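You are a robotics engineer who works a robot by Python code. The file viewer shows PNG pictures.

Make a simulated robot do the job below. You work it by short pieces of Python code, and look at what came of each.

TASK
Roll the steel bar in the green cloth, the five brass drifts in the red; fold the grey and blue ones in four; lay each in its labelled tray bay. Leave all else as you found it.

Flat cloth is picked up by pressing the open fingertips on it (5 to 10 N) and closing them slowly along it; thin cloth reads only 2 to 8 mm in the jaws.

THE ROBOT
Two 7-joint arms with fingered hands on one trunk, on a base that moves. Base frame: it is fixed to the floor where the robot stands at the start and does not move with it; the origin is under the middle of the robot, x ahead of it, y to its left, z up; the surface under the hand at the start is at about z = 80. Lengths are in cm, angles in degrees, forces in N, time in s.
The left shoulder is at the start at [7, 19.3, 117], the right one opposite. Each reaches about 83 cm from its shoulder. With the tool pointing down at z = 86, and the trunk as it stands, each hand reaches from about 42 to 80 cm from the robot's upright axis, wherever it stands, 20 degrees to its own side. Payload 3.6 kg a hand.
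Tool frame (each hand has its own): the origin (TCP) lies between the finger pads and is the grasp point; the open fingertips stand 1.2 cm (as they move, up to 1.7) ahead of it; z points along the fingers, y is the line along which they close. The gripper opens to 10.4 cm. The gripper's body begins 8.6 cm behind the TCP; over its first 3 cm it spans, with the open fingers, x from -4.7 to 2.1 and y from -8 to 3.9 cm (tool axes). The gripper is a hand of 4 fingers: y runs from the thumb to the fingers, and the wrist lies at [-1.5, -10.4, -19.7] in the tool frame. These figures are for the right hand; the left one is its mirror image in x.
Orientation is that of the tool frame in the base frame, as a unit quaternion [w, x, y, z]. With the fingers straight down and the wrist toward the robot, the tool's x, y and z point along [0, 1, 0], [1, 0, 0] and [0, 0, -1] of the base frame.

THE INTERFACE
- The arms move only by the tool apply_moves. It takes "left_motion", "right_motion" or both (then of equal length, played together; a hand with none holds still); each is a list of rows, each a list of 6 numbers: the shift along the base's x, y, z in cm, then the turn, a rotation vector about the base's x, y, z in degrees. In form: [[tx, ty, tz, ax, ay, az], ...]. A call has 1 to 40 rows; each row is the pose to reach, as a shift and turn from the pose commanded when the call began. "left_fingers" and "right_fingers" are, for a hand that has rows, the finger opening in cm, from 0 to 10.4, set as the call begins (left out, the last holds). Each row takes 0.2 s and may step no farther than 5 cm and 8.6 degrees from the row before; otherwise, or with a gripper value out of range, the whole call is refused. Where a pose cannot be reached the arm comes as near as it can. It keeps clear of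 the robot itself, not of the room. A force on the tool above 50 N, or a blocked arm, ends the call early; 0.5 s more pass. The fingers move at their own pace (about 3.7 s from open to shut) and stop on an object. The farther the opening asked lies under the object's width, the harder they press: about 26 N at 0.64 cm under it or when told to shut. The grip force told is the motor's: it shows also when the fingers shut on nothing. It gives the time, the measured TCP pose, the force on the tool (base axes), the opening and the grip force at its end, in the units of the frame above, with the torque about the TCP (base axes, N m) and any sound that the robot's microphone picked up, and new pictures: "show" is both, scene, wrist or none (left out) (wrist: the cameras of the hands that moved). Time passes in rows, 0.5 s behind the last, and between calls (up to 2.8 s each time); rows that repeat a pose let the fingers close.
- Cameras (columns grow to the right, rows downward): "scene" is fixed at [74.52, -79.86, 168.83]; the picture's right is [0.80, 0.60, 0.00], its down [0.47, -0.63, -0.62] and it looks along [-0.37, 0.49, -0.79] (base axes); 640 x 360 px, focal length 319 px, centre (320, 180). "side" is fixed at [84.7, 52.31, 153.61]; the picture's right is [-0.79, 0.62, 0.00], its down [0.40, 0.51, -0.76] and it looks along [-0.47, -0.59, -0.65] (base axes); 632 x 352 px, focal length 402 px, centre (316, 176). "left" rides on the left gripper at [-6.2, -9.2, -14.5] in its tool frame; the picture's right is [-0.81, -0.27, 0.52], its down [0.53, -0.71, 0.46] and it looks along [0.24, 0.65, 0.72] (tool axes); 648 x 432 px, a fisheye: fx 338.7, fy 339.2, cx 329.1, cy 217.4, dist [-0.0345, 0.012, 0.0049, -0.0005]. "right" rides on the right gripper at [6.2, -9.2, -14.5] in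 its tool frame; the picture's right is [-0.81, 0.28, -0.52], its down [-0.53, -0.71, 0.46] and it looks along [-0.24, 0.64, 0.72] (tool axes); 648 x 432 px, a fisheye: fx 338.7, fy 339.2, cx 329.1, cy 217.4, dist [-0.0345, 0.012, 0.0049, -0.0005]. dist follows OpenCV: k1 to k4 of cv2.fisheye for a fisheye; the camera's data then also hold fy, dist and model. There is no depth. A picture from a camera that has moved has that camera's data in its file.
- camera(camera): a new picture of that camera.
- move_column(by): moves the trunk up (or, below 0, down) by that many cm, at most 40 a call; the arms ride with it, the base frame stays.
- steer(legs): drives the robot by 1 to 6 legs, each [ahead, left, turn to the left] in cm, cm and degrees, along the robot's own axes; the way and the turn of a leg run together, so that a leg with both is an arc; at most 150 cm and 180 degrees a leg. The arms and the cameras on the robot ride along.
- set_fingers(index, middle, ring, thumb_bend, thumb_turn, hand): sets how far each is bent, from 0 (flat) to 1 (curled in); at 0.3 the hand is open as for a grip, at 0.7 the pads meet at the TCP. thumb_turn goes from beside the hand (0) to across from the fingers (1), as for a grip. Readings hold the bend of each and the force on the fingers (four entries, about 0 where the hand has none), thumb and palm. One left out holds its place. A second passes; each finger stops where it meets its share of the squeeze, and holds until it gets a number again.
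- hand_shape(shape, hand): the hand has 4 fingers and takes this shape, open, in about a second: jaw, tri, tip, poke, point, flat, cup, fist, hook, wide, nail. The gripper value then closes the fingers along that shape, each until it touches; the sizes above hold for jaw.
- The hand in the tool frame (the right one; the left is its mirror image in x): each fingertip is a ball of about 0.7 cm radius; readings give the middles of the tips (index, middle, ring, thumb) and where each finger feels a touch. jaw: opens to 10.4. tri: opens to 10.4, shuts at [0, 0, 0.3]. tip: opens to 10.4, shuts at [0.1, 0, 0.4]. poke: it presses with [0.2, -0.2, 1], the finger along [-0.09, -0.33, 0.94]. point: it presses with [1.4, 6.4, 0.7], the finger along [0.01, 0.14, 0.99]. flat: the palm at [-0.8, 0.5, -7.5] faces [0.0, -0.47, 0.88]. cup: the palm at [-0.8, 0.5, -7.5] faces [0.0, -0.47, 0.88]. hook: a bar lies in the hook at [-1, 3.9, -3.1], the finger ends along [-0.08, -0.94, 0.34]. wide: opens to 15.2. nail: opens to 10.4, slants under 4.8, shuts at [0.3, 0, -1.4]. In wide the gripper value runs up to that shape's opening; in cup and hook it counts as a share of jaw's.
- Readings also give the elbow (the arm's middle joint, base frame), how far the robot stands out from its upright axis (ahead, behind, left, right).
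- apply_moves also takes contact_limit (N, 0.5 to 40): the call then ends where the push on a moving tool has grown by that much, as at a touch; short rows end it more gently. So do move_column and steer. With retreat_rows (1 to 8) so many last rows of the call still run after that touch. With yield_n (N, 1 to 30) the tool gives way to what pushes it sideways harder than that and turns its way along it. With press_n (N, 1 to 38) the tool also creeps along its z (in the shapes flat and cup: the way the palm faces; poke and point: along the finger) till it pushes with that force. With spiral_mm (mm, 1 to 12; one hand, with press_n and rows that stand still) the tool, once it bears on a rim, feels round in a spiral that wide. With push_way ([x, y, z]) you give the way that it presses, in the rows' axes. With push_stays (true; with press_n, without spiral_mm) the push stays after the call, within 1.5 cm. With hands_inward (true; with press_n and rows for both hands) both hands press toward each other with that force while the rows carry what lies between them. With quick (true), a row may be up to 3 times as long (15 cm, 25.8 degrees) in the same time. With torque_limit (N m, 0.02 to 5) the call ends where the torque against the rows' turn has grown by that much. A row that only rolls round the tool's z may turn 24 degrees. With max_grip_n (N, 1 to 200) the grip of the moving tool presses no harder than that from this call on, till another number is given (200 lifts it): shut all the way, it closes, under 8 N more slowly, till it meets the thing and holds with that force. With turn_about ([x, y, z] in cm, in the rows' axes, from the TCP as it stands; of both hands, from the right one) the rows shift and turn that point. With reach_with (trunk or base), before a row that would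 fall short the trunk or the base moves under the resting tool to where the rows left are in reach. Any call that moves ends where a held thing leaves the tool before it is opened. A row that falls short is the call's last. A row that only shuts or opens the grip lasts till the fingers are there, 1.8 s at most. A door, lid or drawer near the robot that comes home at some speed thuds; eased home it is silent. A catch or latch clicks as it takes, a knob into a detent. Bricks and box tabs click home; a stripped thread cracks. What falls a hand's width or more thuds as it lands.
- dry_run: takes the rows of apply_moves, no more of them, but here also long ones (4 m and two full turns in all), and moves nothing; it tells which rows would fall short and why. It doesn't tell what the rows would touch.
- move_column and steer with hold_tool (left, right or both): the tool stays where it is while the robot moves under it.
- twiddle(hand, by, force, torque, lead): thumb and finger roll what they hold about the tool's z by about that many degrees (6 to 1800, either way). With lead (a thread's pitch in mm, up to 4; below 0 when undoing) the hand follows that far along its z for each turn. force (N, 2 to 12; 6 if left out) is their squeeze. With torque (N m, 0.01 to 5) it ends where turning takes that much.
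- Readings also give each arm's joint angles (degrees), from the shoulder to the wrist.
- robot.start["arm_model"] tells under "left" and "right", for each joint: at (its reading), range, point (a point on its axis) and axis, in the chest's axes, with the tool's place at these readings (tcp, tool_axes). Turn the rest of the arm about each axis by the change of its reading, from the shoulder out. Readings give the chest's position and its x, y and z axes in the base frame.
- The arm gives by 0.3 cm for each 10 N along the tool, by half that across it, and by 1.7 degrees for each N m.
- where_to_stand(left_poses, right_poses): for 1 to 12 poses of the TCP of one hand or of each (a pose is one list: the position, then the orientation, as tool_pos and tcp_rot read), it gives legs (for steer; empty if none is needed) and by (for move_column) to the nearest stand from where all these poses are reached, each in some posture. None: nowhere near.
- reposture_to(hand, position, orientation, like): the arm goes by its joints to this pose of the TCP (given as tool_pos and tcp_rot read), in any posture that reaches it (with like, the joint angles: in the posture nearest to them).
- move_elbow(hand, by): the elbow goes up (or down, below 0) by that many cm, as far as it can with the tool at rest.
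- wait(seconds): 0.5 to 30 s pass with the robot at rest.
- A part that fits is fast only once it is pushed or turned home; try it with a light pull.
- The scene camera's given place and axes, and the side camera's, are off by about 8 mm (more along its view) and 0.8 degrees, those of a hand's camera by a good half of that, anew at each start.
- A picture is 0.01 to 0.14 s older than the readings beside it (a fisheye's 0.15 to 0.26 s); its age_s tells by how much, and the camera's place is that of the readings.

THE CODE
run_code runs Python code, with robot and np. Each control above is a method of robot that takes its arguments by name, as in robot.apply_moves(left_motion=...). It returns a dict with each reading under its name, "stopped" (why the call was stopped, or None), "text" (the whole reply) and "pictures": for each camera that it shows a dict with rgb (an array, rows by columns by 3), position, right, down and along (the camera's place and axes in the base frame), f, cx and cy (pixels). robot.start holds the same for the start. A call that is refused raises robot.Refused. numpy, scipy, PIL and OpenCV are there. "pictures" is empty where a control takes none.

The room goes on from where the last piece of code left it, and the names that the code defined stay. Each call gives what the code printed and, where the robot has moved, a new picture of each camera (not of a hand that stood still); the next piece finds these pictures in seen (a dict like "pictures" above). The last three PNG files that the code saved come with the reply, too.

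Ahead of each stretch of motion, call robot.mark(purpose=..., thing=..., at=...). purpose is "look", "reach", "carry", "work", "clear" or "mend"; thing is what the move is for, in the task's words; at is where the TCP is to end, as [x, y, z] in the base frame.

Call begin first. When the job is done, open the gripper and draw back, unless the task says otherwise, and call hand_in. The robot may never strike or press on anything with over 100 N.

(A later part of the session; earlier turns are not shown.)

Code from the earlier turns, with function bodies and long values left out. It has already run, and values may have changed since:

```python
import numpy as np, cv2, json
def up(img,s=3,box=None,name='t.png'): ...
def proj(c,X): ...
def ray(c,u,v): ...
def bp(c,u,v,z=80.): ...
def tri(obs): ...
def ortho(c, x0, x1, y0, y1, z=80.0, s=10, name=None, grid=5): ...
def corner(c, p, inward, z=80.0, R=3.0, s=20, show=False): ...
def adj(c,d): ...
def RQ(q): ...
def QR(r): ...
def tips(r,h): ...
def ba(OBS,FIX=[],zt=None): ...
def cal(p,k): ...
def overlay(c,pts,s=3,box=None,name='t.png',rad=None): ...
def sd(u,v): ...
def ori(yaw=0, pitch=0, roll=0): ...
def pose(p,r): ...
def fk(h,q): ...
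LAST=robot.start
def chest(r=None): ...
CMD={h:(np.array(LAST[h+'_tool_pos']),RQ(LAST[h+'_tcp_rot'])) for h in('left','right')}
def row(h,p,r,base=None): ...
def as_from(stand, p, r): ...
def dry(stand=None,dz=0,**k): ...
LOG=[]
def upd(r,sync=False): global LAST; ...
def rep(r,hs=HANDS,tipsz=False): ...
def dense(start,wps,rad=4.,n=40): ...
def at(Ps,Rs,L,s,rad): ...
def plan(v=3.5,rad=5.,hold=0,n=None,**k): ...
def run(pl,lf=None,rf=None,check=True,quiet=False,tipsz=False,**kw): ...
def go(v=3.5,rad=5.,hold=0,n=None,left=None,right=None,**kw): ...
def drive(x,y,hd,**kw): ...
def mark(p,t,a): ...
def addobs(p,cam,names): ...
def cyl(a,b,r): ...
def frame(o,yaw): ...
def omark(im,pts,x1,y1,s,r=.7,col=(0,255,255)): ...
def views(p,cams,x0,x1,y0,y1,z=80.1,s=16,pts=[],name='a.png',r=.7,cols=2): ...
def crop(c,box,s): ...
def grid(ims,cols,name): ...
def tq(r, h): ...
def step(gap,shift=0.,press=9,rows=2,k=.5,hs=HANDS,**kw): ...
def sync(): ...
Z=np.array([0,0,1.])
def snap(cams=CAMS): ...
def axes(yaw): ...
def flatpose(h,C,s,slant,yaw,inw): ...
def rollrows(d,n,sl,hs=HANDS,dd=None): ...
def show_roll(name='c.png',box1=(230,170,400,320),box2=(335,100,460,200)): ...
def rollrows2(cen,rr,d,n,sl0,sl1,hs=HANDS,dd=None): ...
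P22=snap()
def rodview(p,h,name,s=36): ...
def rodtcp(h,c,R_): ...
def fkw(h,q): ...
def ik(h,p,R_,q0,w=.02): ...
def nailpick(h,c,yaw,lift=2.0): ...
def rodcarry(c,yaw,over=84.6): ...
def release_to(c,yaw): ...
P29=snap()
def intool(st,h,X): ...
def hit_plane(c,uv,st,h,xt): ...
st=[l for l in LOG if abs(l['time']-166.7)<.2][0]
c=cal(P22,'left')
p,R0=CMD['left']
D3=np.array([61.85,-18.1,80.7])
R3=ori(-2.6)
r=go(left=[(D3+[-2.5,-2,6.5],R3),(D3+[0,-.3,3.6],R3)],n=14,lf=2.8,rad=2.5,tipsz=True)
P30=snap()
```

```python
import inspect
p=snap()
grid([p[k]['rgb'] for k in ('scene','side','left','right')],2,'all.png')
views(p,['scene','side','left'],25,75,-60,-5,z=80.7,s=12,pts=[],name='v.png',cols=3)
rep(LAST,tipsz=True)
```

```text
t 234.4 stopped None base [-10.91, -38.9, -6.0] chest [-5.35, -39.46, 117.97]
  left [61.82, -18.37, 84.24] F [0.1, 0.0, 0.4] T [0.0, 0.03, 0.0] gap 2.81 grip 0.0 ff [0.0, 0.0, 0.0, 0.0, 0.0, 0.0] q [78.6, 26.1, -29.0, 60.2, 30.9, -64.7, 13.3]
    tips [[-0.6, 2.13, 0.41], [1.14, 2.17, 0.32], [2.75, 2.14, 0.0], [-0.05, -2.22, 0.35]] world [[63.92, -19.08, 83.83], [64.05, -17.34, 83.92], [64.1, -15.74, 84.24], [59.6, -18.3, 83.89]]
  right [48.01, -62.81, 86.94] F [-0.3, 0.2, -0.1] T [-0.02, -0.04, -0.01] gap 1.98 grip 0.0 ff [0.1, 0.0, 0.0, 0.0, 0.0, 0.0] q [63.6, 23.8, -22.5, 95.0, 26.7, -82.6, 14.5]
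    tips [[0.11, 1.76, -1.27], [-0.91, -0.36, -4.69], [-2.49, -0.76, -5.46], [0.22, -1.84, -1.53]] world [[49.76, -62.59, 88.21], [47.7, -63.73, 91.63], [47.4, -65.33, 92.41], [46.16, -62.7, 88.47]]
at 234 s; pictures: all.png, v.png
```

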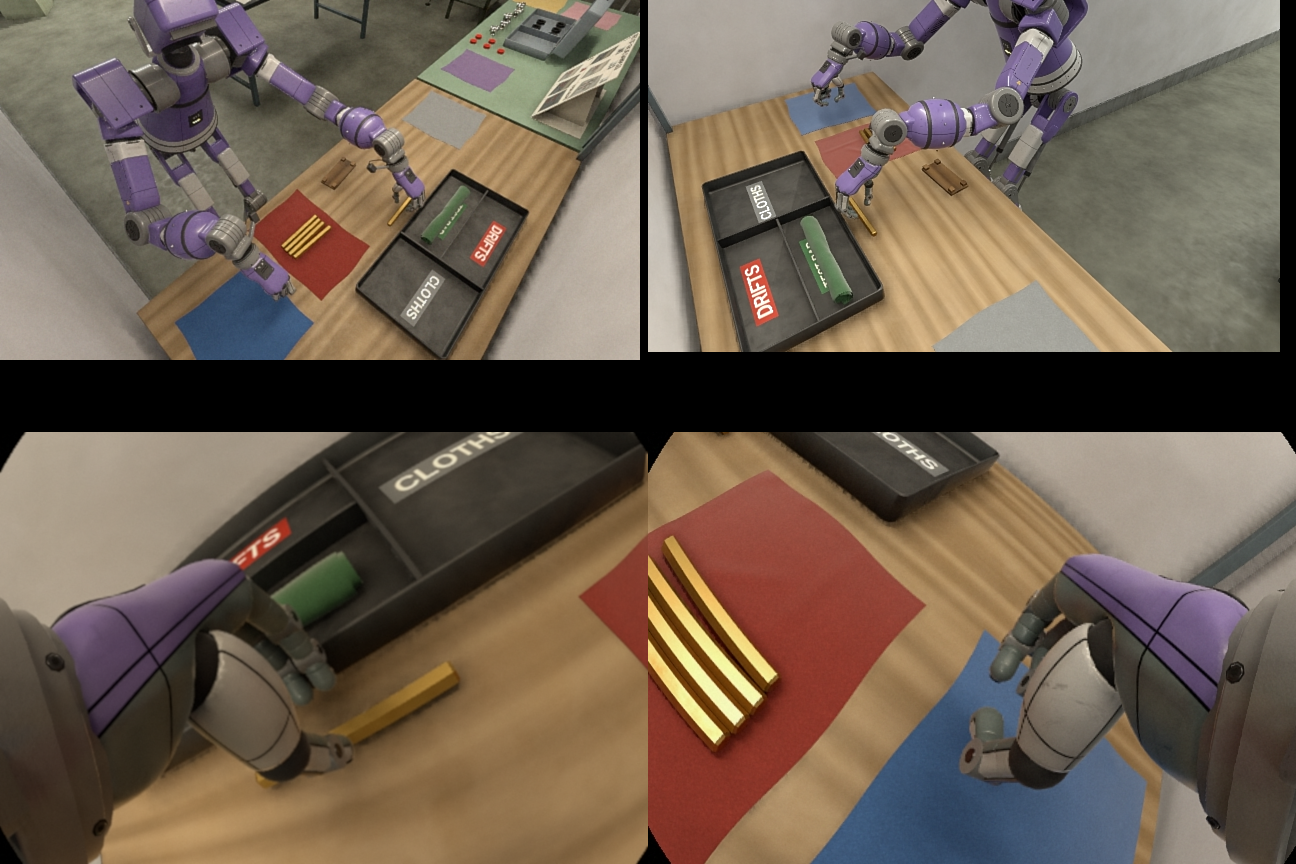

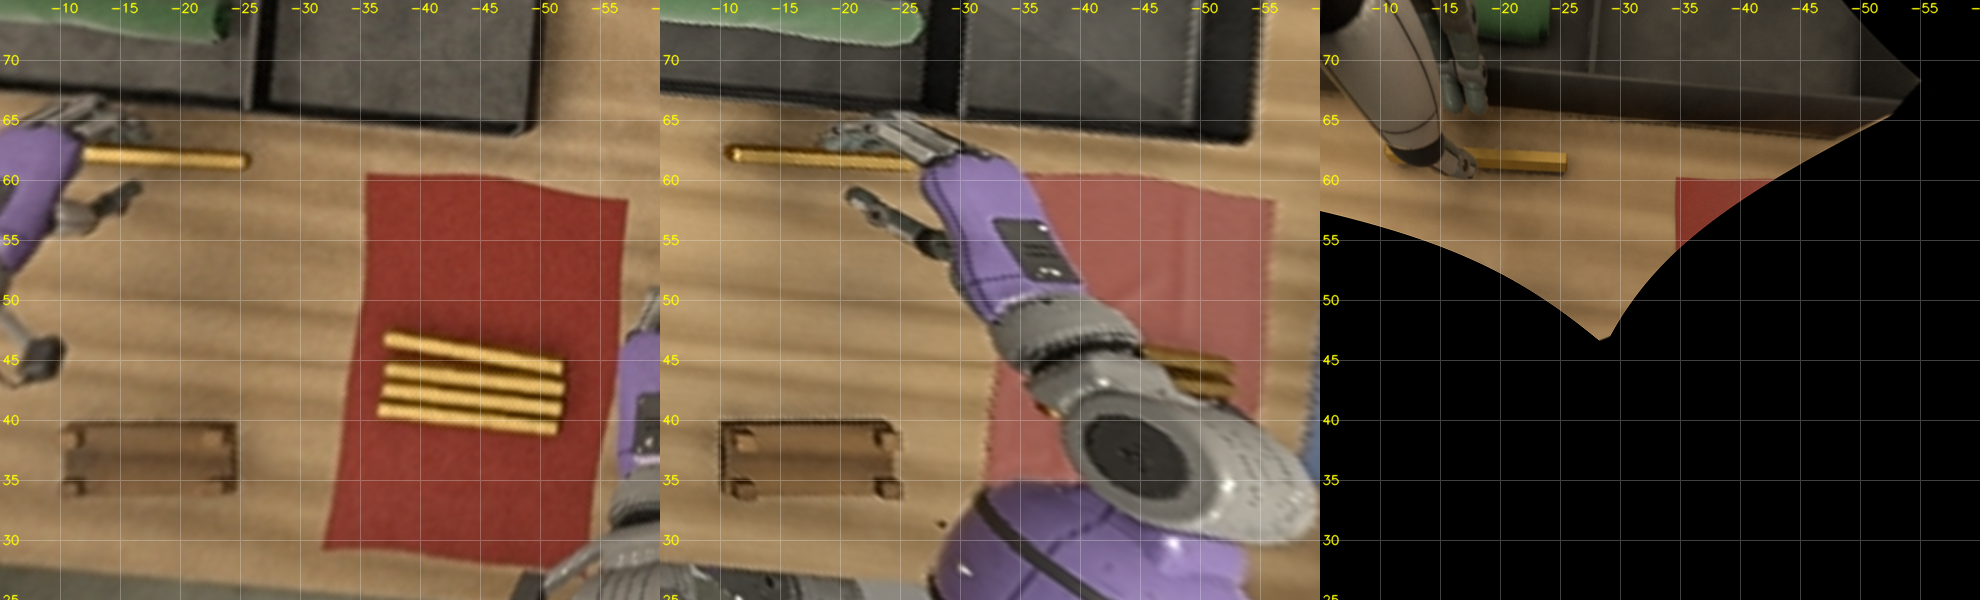

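```python
sync()
R_=ori(-2.6);t=np.array([61.6,-18.4,81.15])
mark('reach','brass drift',t)
r=go(left=[(t,R_)],n=4,contact_limit=4,tipsz=True)
p=snap(['left','side'])
grid([crop(p['left'],(180,130,480,370),3),crop(p['side'],(160,150,280,250),7)],2,'c.png')
```

```text
t 236.1 stopped stopped in row 4 (left hand): the force on the tool changed by as much as was asked; the commanded pose now lies on the row's line, as far along as the tool got base [-10.91, -38.9, -6.0] chest [-5.39, -39.46, 117.97]
  left [61.53, -18.41, 82.21] F [-3.5, 0.6, 0.7] T [-0.02, -0.06, 0.05] gap 2.77 grip 0.1 ff [0.1, 3.8, 0.0, 0.0, 0.0, 0.0] q [76.8, 25.5, -29.1, 59.2, 29.6, -62.2, 14.1]
    tips [[-0.6, 2.13, 0.41], [1.11, 2.0, 0.38], [2.75, 2.14, 0.0], [-0.05, -2.22, 0.35]] world [[63.63, -19.1, 81.8], [63.58, -17.38, 81.84], [63.78, -15.75, 82.22], [59.31, -18.36, 81.86]]
at 236 s; pictures: scene, left, side, c.png
```

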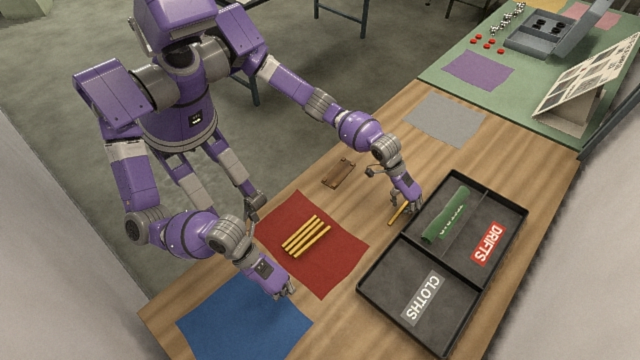

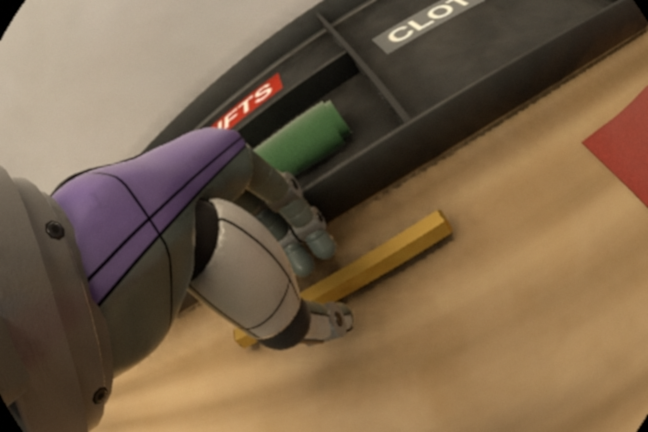

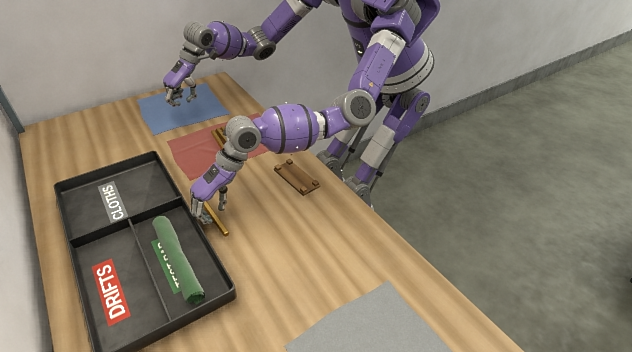

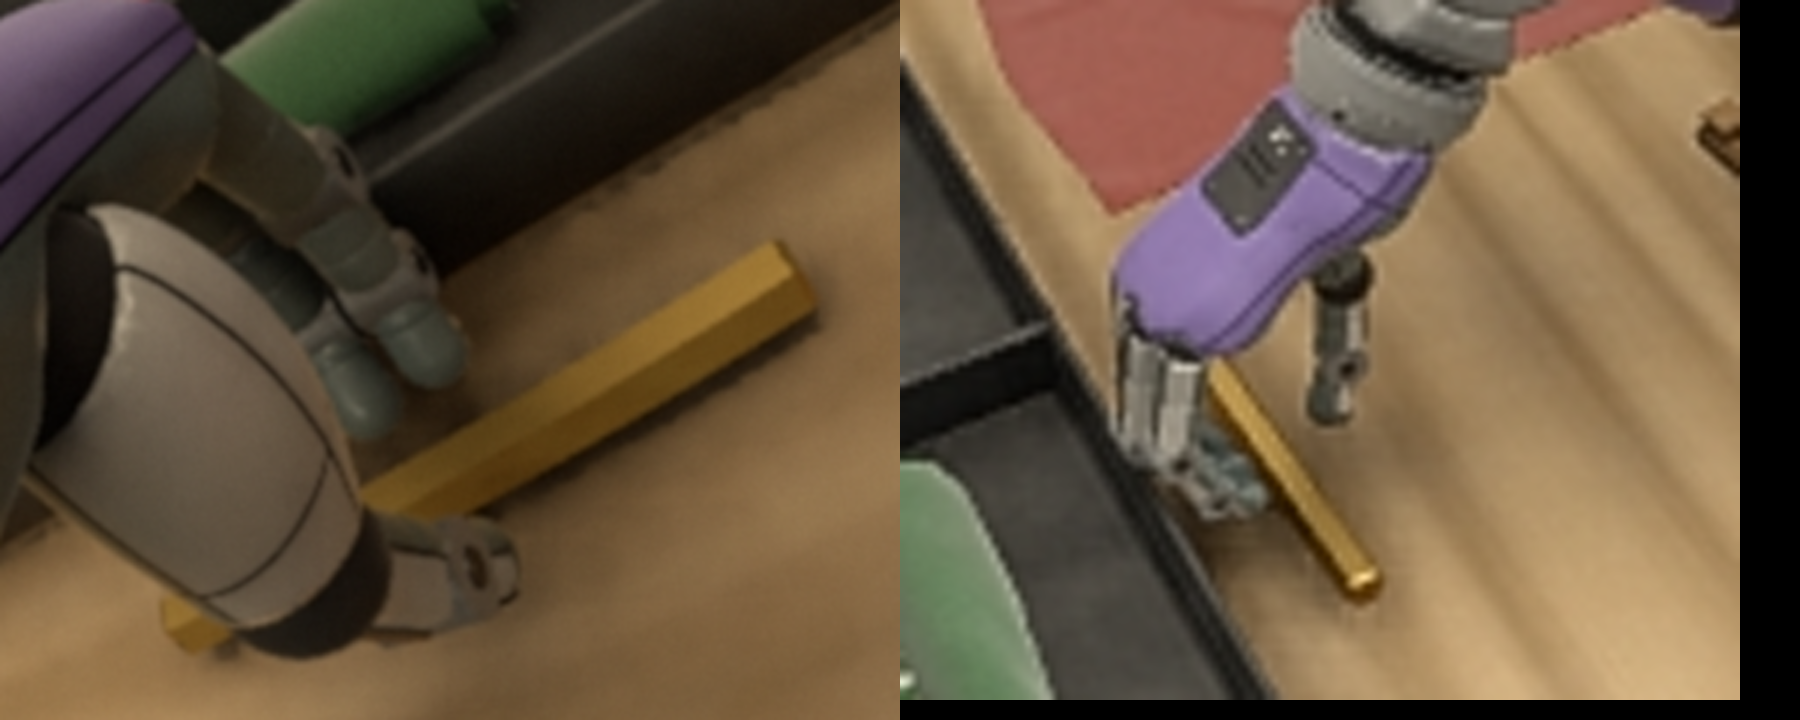

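```python
R_=ori(-2.6,1.5);t=np.array([61.12,-18.4,81.2])
mark('reach','brass drift',t)
r=go(left=[(np.array([61.15,-18.4,81.95]),R_),(t,R_)],n=3,rad=.3,contact_limit=6,tipsz=True)
p=snap(['left','side'])
grid([crop(p['left'],(180,130,480,370),3),crop(p['side'],(160,150,280,250),7)],2,'c.png')
```

```text
t 237.0 stopped None base [-10.91, -38.9, -6.0] chest [-5.44, -39.47, 117.98]
  left [61.2, -18.44, 81.5] F [-4.2, 1.0, 3.9] T [-0.02, -0.27, 0.06] gap 2.92 grip 0.2 ff [0.0, 5.2, 0.0, 0.0, 0.0, 0.1] q [74.1, 26.3, -28.5, 61.9, 29.1, -59.8, 15.0]
    tips [[-0.6, 2.13, 0.41], [1.09, 2.24, 0.48], [2.75, 2.14, 0.0], [-0.05, -2.22, 0.35]] world [[63.31, -19.14, 81.17], [63.5, -17.46, 81.1], [63.46, -15.79, 81.57], [58.99, -18.39, 81.07]]
at 237 s; pictures: scene, left, side, c.png
```

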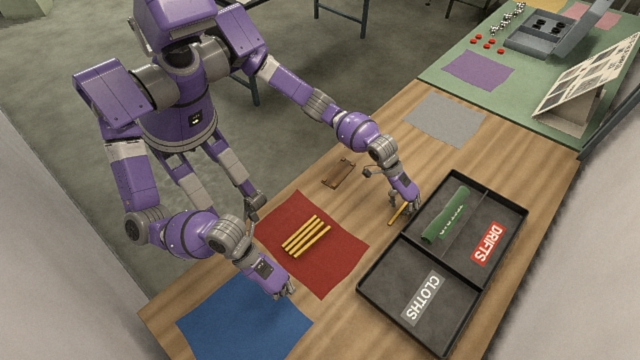

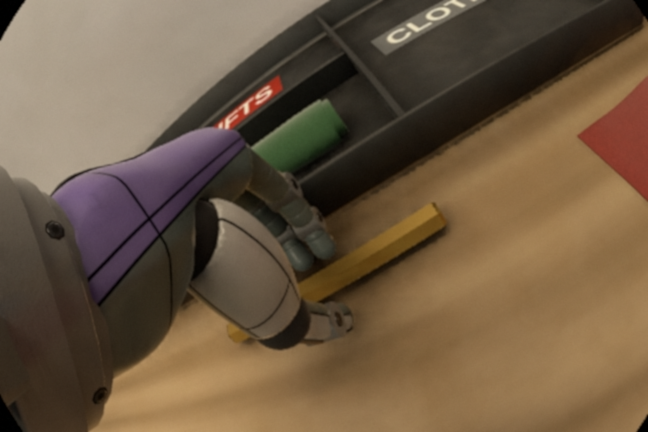

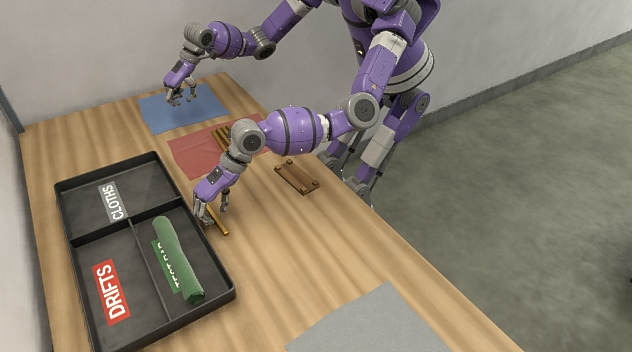

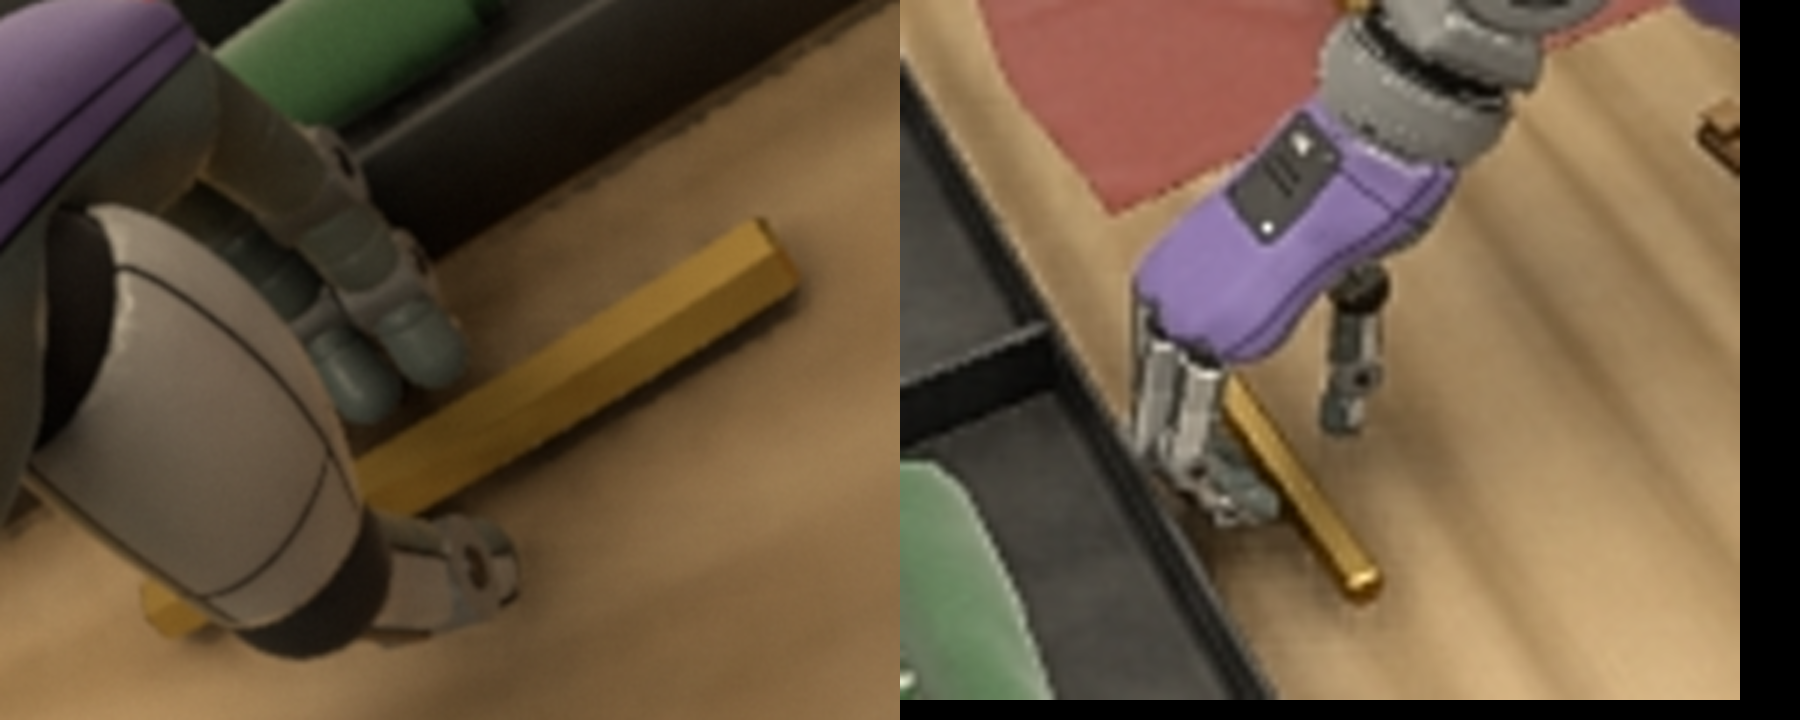

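```python
R_=ori(-2.6,1.5);t=np.array([60.35,-18.37,81.22])
mark('reach','brass drift',t)
r=go(left=[(np.array([60.5,-18.37,81.35]),R_),(t,R_)],n=3,rad=.1,tipsz=True)
if abs(r['left_contact_force'][0])<3 and r['left_tool_pos'][2]<81.4:
    r=go(left=[CMD['left']],n=1,hold=1,lf=0,max_grip_n=10,check=False,tipsz=True)
p=snap(['left','side'])
grid([crop(p['left'],(180,130,480,370),3),crop(p['side'],(160,150,280,250),7)],2,'c.png')
```

```text
t 238.1 stopped None base [-10.91, -38.9, -6.0] chest [-5.34, -39.47, 117.97]
  left [60.54, -18.37, 81.35] F [1.2, 0.0, 1.2] T [-0.03, 0.0, -0.02] gap 2.88 grip 0.0 ff [0.5, 1.1, 0.0, 0.1, 0.0, 0.0] q [72.8, 27.2, -28.3, 64.3, 29.3, -60.9, 15.6]
    tips [[-0.6, 2.22, 0.4], [1.09, 2.24, 0.48], [2.75, 2.14, 0.0], [-0.05, -2.22, 0.35]] world [[62.74, -19.08, 81.02], [62.84, -17.39, 80.93], [62.81, -15.73, 81.4], [58.33, -18.32, 80.93]]
t 240.0 stopped None base [-10.91, -38.9, -6.0] chest [-5.36, -39.47, 117.97]
  left [60.51, -18.38, 81.36] F [0.1, 0.1, 1.3] T [-0.02, 0.04, -0.03] gap 1.51 grip 5.7 ff [1.2, 1.0, 0.4, 0.0, 2.8, 0.1] q [72.8, 27.2, -28.3, 64.4, 29.3, -61.0, 15.6]
    tips [[-0.63, 1.96, 0.43], [1.07, 1.93, 0.41], [2.69, 1.84, -0.03], [-0.03, -0.62, 0.26]] world [[62.45, -19.11, 80.99], [62.5, -17.41, 81.0], [62.48, -15.78, 81.43], [59.9, -18.38, 81.08]]
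at 240 s; pictures: scene, left, side, c.png
```

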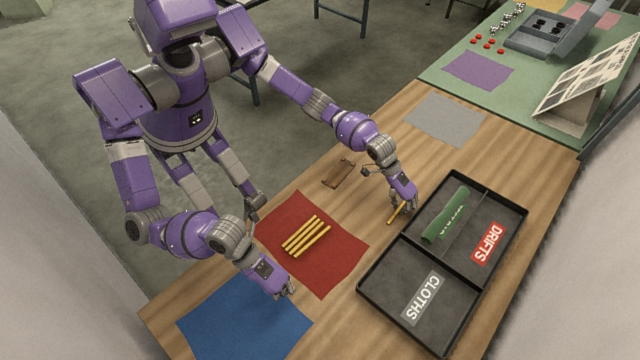

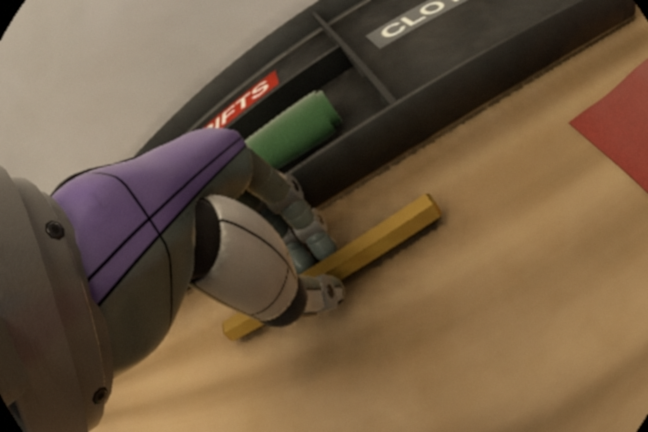

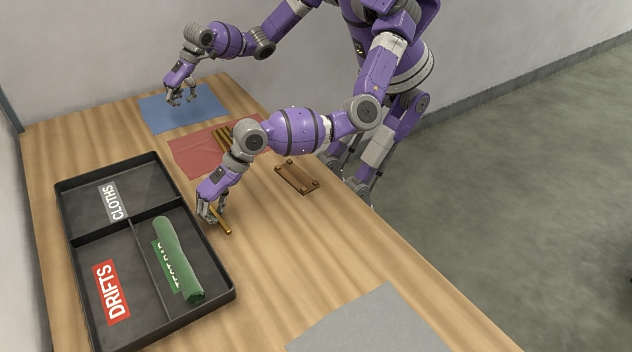

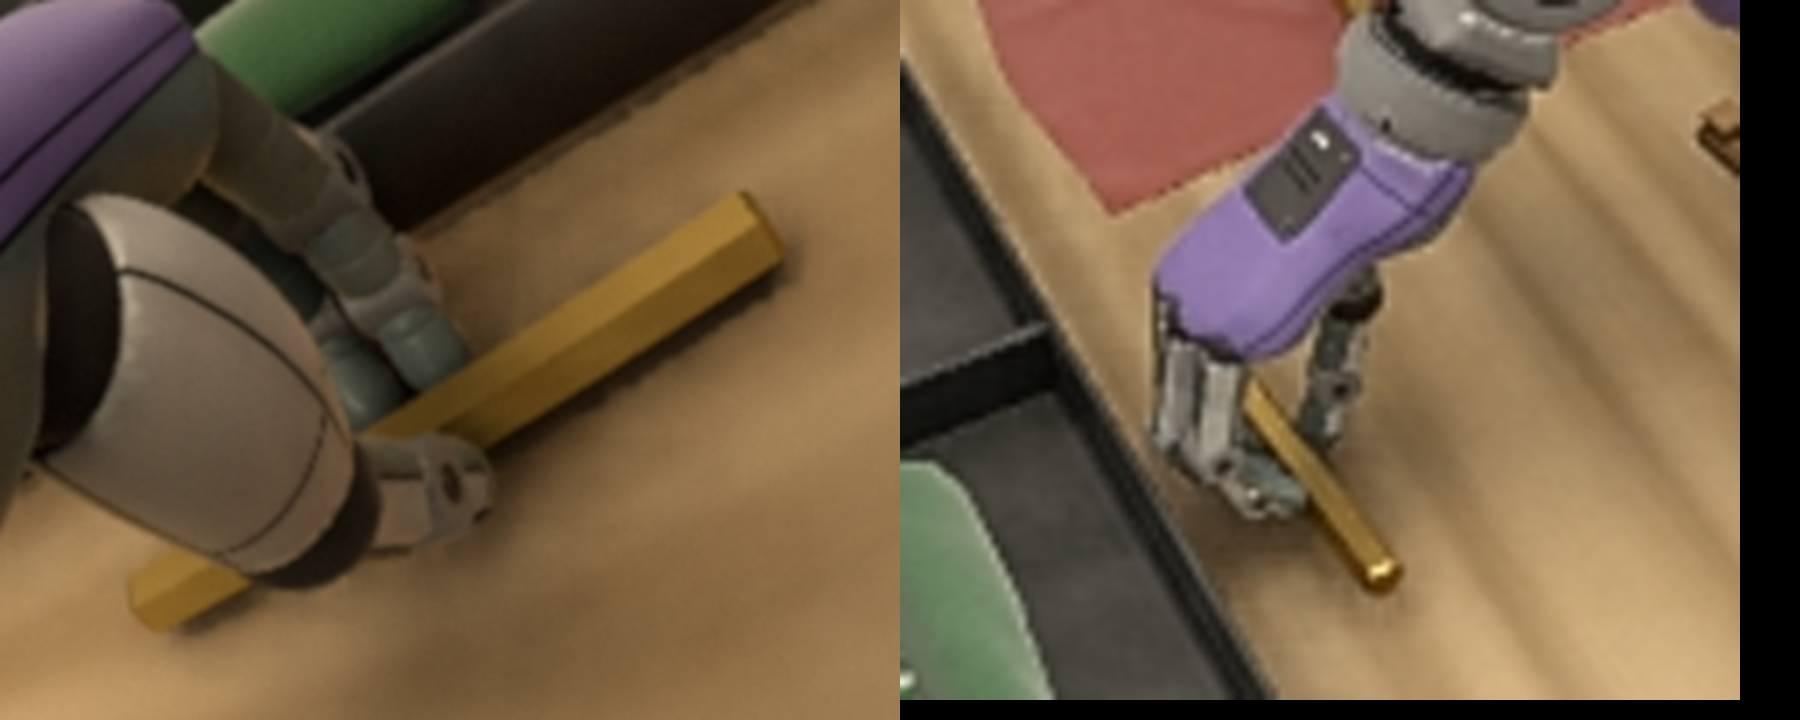

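```python
p0,R_=CMD['left']
mark('carry','brass drift',[38.6,-44.3,82.2])
r=run({'left':[(p0+Z*z+np.array([-.2,0,0])*z,R_) for z in (0,0,.2,.5,.9,1.4,2.0)]},tipsz=True)
p=snap(['left','side'])
grid([crop(p['left'],(180,130,480,370),3),crop(p['side'],(160,150,280,250),7)],2,'c.png')
```

```text
t 241.7 stopped stopped in row 7 (left hand): the held thing left the tool; the commanded pose is now the measured one base [-10.91, -38.9, -6.0] chest [-5.35, -39.46, 117.97]
  left [60.16, -18.38, 83.23] F [-0.1, 0.3, 0.2] T [-0.04, 0.0, -0.02] gap 0.83 grip 0.1 ff [0.0, 0.1, 0.1, 0.1, 0.0, 0.0] q [73.0, 28.3, -27.8, 68.0, 29.6, -64.3, 16.5]
    tips [[-0.62, 1.68, 0.4], [1.13, 1.48, 0.41], [2.79, 1.18, -0.01], [0.04, -0.37, 0.26]] world [[61.82, -19.08, 82.88], [61.7, -17.33, 82.86], [61.47, -15.65, 83.26], [59.8, -18.32, 82.96]]
at 242 s; pictures: scene, left, side, c.png
```

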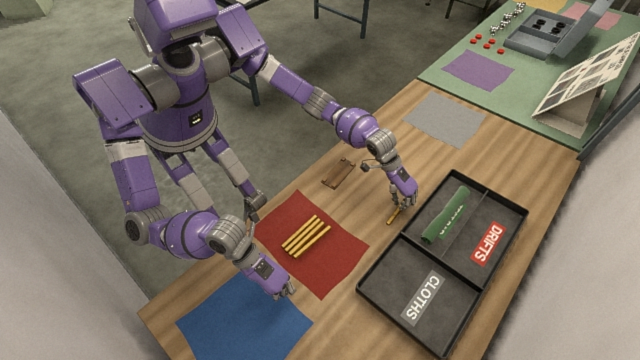

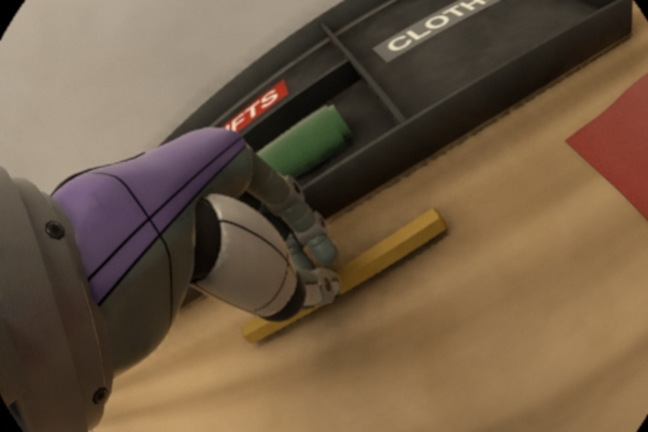

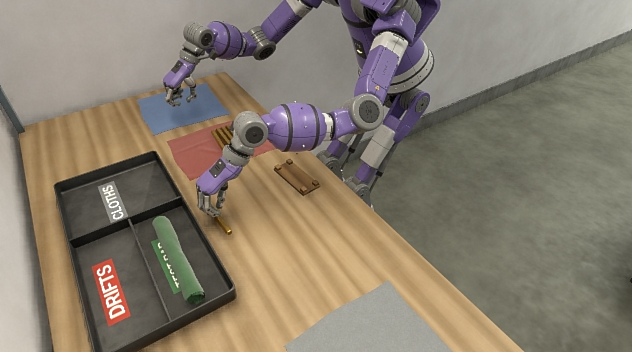

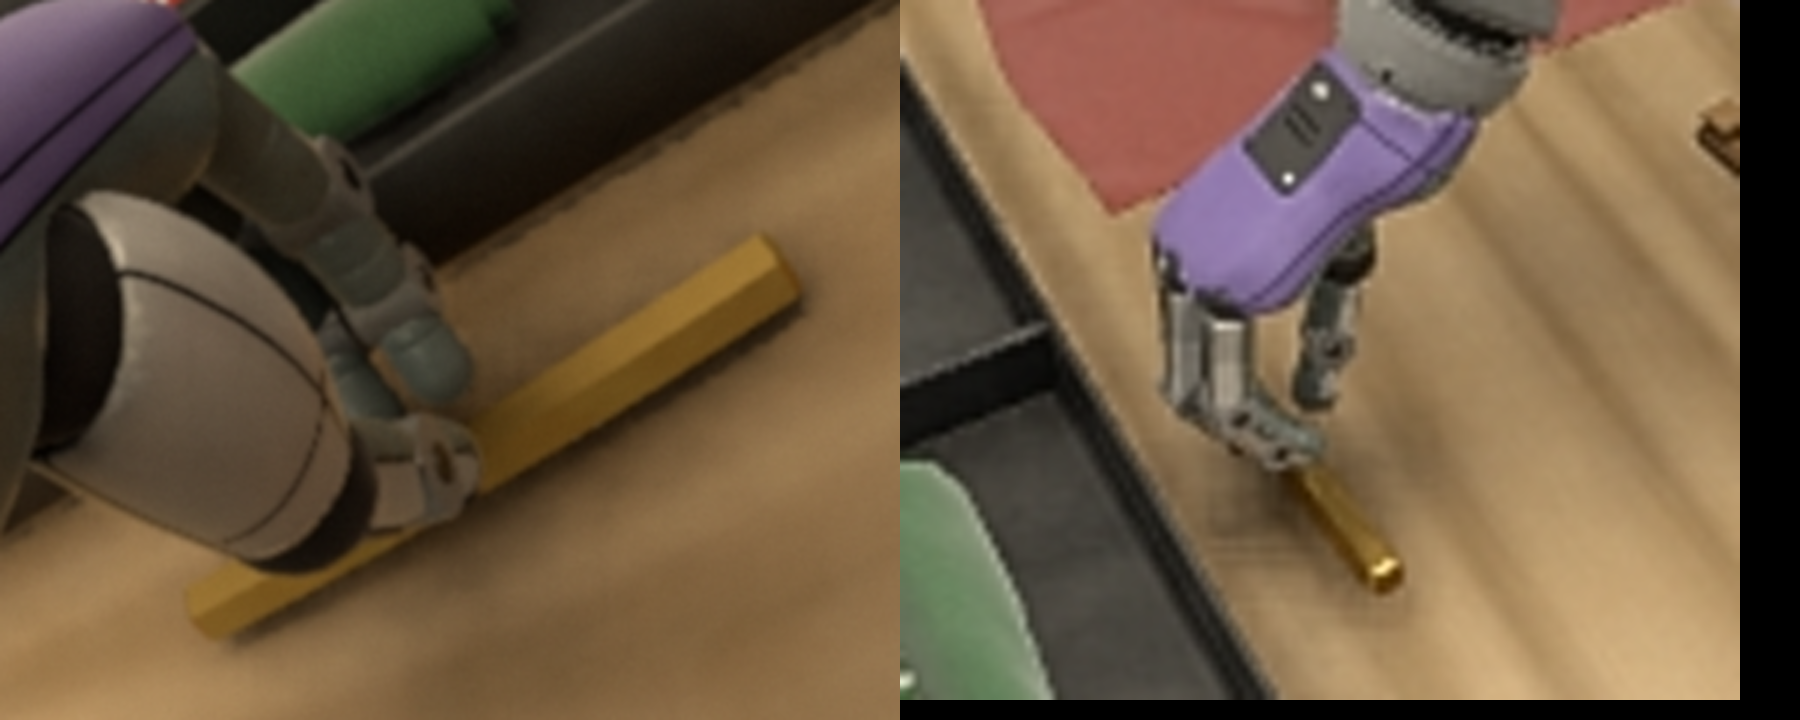

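```python
c=cal(p,'left')
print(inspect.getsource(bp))
for uv in [(443,222),(247,334)]: print(bp(c,uv,80.7))
R_=ori(-2.6,1.5);t=np.array([60.45,-18.3,81.25])
mark('mend','brass drift',t)
r=run({'left':[(np.array([60.3,-18.3,83.1]),R_)]*2+[(np.array([60.45,-18.3,z]),R_) for z in (82.9,82.6,82.2,81.8,81.45,81.25)]},lf=2.8,tipsz=True)
p=snap(['left','side'])
grid([crop(p['left'],(180,130,480,370),3),crop(p['side'],(160,150,280,250),7)],2,'c.png')
```

```text
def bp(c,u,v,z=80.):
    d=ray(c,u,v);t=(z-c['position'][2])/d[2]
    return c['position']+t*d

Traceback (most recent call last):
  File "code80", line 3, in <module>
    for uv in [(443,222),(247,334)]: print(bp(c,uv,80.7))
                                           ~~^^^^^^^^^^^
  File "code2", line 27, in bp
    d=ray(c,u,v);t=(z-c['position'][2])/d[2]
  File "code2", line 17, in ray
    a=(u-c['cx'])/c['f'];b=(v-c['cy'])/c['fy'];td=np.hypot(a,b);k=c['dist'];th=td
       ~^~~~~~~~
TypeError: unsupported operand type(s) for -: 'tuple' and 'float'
at 242 s; pictures: none, as the robot has not moved
```

```python
for uv in [(440,222),(250,334)]: print(bp(c,*uv,80.7))
R_=ori(-2.6,1.5);t=np.array([60.45,-18.3,81.25])
mark('mend','brass drift',t)
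r=run({'left':[(np.array([60.3,-18.3,83.1]),R_)]*2+[(np.array([60.45,-18.3,z]),R_) for z in (82.9,82.6,82.2,81.8,81.45,81.25)]},lf=2.8,tipsz=True)
p=snap(['left','side'])
grid([crop(p['left'],(180,130,480,370),3),crop(p['side'],(160,150,280,250),7)],2,'c.png')
```

```text
[ 60.81521255 -25.41490703  80.7       ]
[ 61.40577781 -10.93232398  80.7       ]
t 243.8 stopped None base [-10.91, -38.9, -6.0] chest [-5.34, -39.46, 117.97]
  left [60.5, -18.31, 81.25] F [0.3, 0.4, 0.5] T [-0.04, 0.03, -0.02] gap 2.63 grip 0.1 ff [0.2, 0.1, 0.1, 0.0, 0.0, 0.1] q [73.0, 26.9, -28.3, 64.0, 28.9, -61.3, 15.4]
    tips [[-0.56, 2.17, 0.48], [1.09, 2.04, 0.43], [2.81, 2.22, 0.07], [0.0, -2.23, 0.28]] world [[62.65, -18.97, 80.82], [62.6, -17.32, 80.87], [62.85, -15.61, 81.23], [58.28, -18.2, 80.92]]
at 244 s; pictures: scene, left, side, c.png
```

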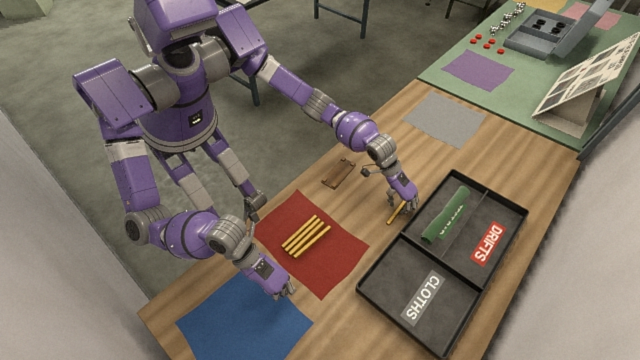

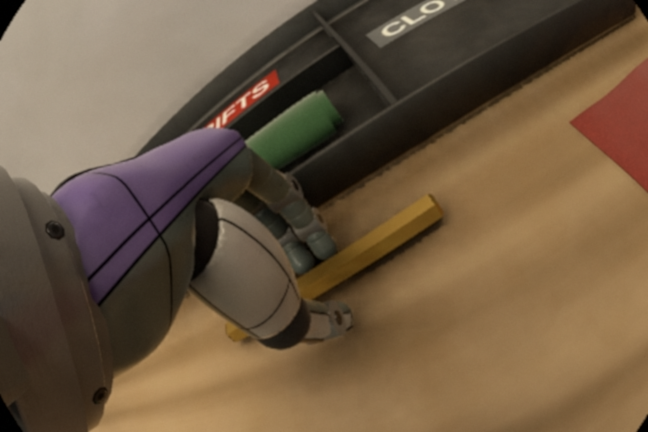

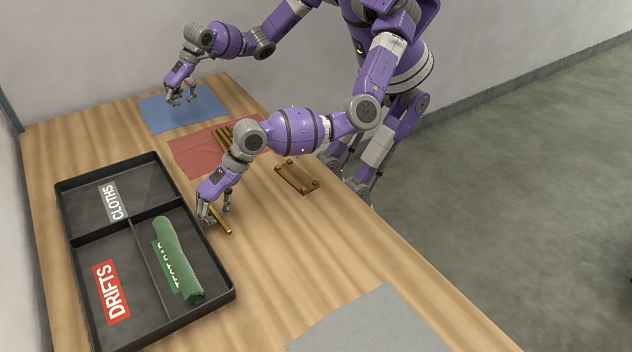

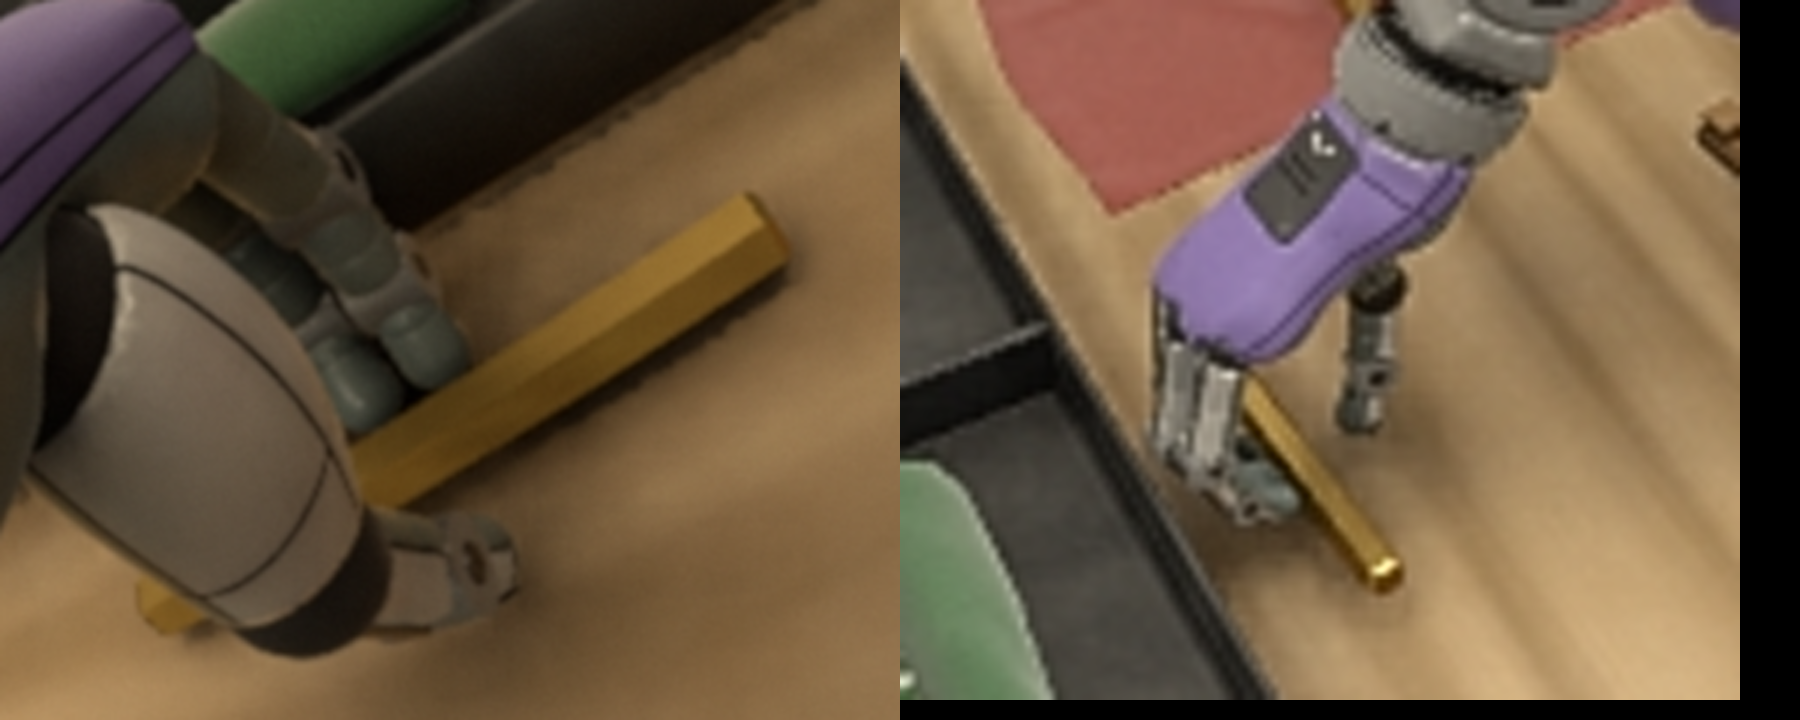

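```python
R_=ori(-2.6,3.)
r=run({'left':[(np.array([60.3,-18.3,81.15]),R_),(np.array([60.1,-18.3,81.1]),R_)]+[(np.array([60.1,-18.3,81.1]),R_)]*2},press_n=3,push_way=[0,0,-1],tipsz=True)
print(tq(r,'left'))
r=robot.apply_moves(left_motion=[[0]*6]*2,left_fingers=0,press_n=3,push_way=[0,0,-1],max_grip_n=14);upd(r);rep(r,['left'],True)
p=snap(['left','side'])
grid([crop(p['left'],(180,130,480,370),3),crop(p['side'],(160,150,280,250),7)],2,'c.png')
```

```text
t 245.1 stopped None base [-10.91, -38.9, -6.0] chest [-5.36, -39.47, 117.97]
  left [60.19, -18.35, 81.29] F [2.0, 0.4, 4.1] T [-0.03, 0.1, 0.0] gap 2.74 grip 0.1 ff [0.4, 0.0, 0.1, 0.0, 3.7, 0.0] q [71.1, 27.8, -27.8, 66.9, 28.3, -60.4, 16.6]
    tips [[-0.56, 2.17, 0.48], [1.04, 2.13, 0.25], [2.81, 2.22, 0.07], [-0.06, -1.97, 0.29]] world [[62.35, -19.02, 80.92], [62.38, -17.42, 81.14], [62.55, -15.65, 81.32], [58.24, -18.31, 80.9]]
0.09838720908245986
t 246.7 stopped None base [-10.91, -38.9, -6.0] chest [-5.36, -39.47, 117.97]
  left [60.1, -18.3, 81.26] F [0.1, 0.5, 2.5] T [-0.03, 0.01, -0.04] gap 1.62 grip 5.0 ff [2.6, 0.8, 1.2, 0.0, 4.3, 0.0] q [70.9, 27.9, -27.8, 67.1, 28.3, -60.6, 16.6]
    tips [[-0.63, 1.79, 0.34], [1.05, 1.82, 0.28], [2.75, 1.5, 0.0], [0.03, -0.75, 0.2]] world [[61.87, -19.02, 81.01], [61.98, -17.34, 81.07], [61.74, -15.63, 81.33], [59.36, -18.23, 81.02]]
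at 247 s; pictures: scene, left, side, c.png
```

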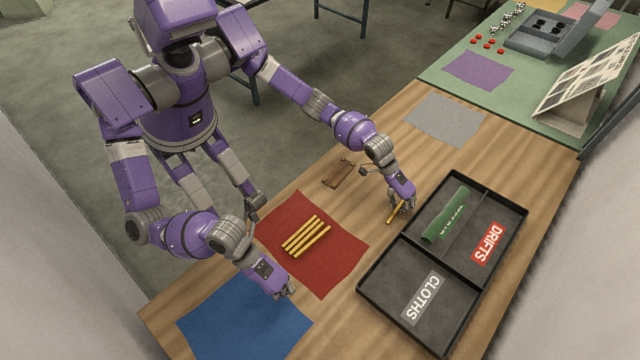

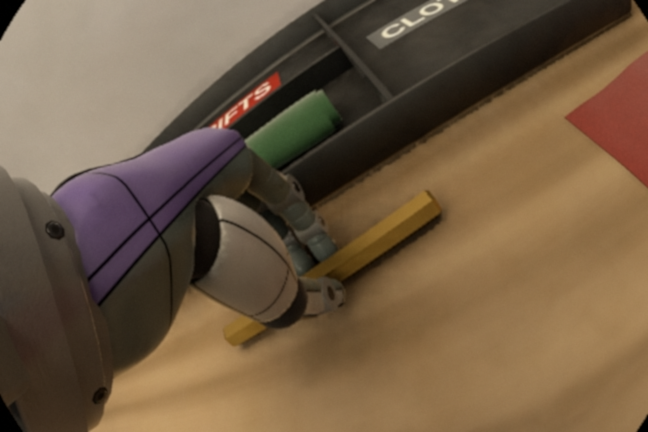

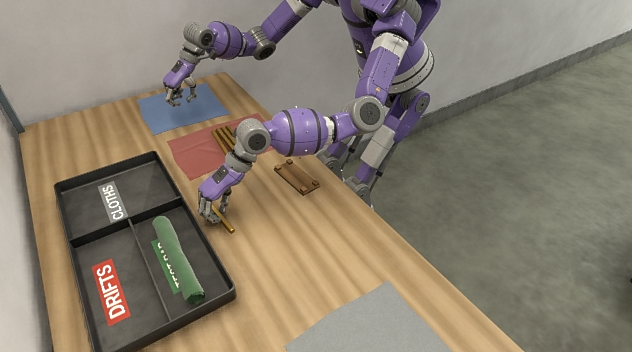

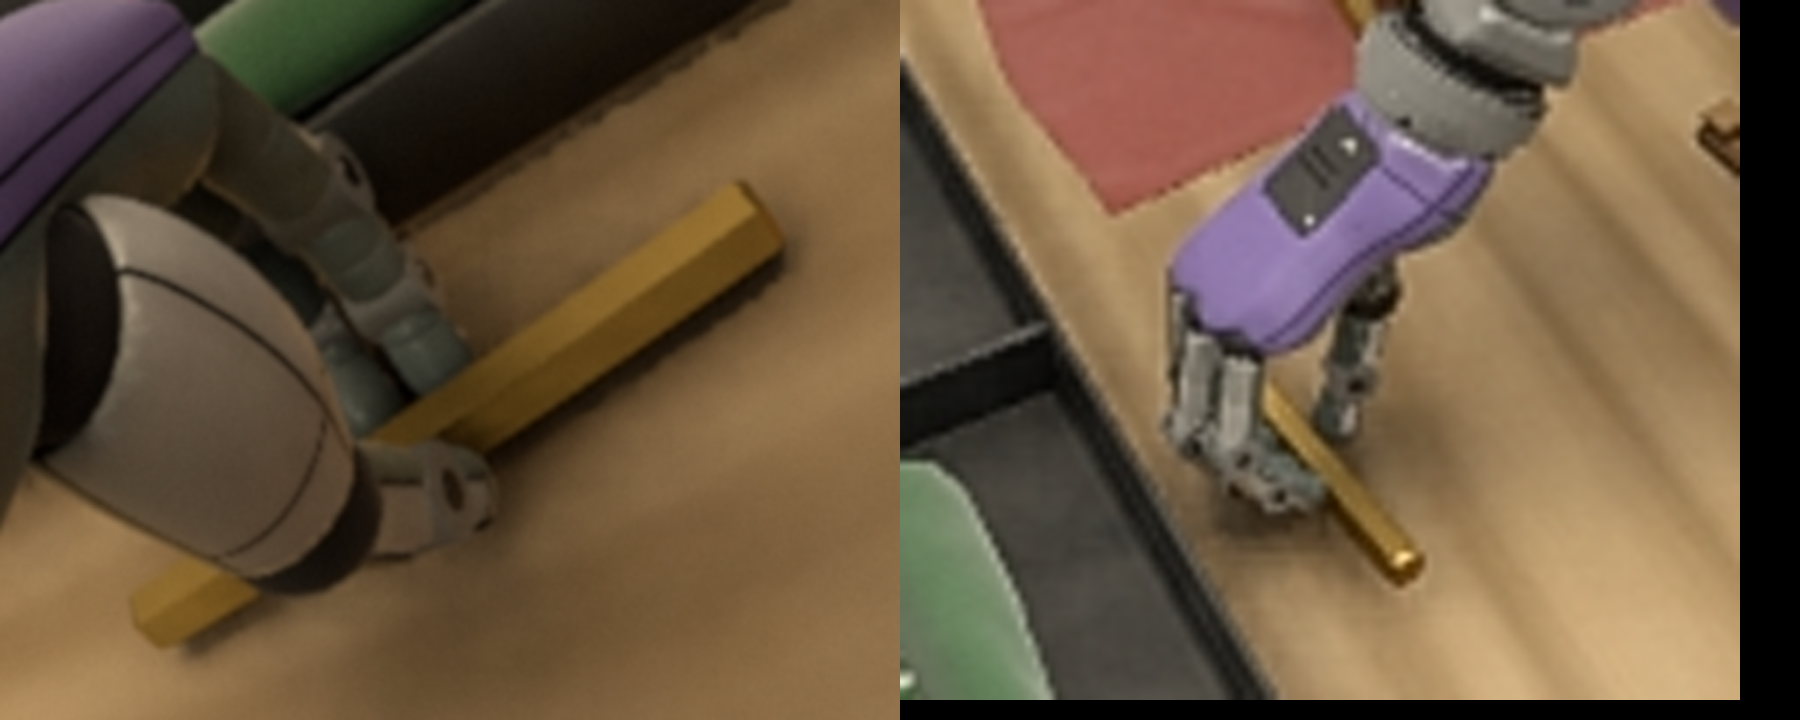

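```python
sync();p0,R_=CMD['left']
mark('carry','brass drift',[38.6,-44.3,82.2])
path=[(-.3,0,.1),(-1.0,-.3,.2),(-1.9,-.6,.25),(-2.7,-.9,.3),(-3.1,-1.1,.5),(-3.3,-1.2,.9),(-3.4,-1.3,1.4),(-3.5,-1.4,2.)]
r=run({'left':[(p0+np.array(d),R_) for d in path]},tipsz=True)
p=snap(['left','side'])
grid([crop(p['left'],(180,130,480,370),3),crop(p['side'],(160,150,280,250),7)],2,'c.png')
```

```text
t 248.6 stopped stopped in row 8 (left hand): the held thing left the tool; the commanded pose is now the measured one base [-10.91, -38.9, -6.0] chest [-5.35, -39.46, 117.97]
  left [56.6, -19.66, 83.11] F [0.1, 0.3, -0.1] T [-0.03, 0.02, -0.02] gap 1.19 grip 0.1 ff [0.1, 0.1, 0.0, 0.0, 0.0, 0.0] q [65.6, 30.9, -26.7, 81.7, 26.4, -68.0, 22.6]
    tips [[-0.59, 1.51, 0.35], [1.08, 1.58, 0.28], [2.68, 1.2, 0.0], [0.03, -0.49, 0.16]] world [[58.09, -20.32, 82.84], [58.24, -18.66, 82.91], [57.93, -17.04, 83.17], [56.12, -19.61, 82.93]]
at 249 s; pictures: scene, left, side, c.png
```

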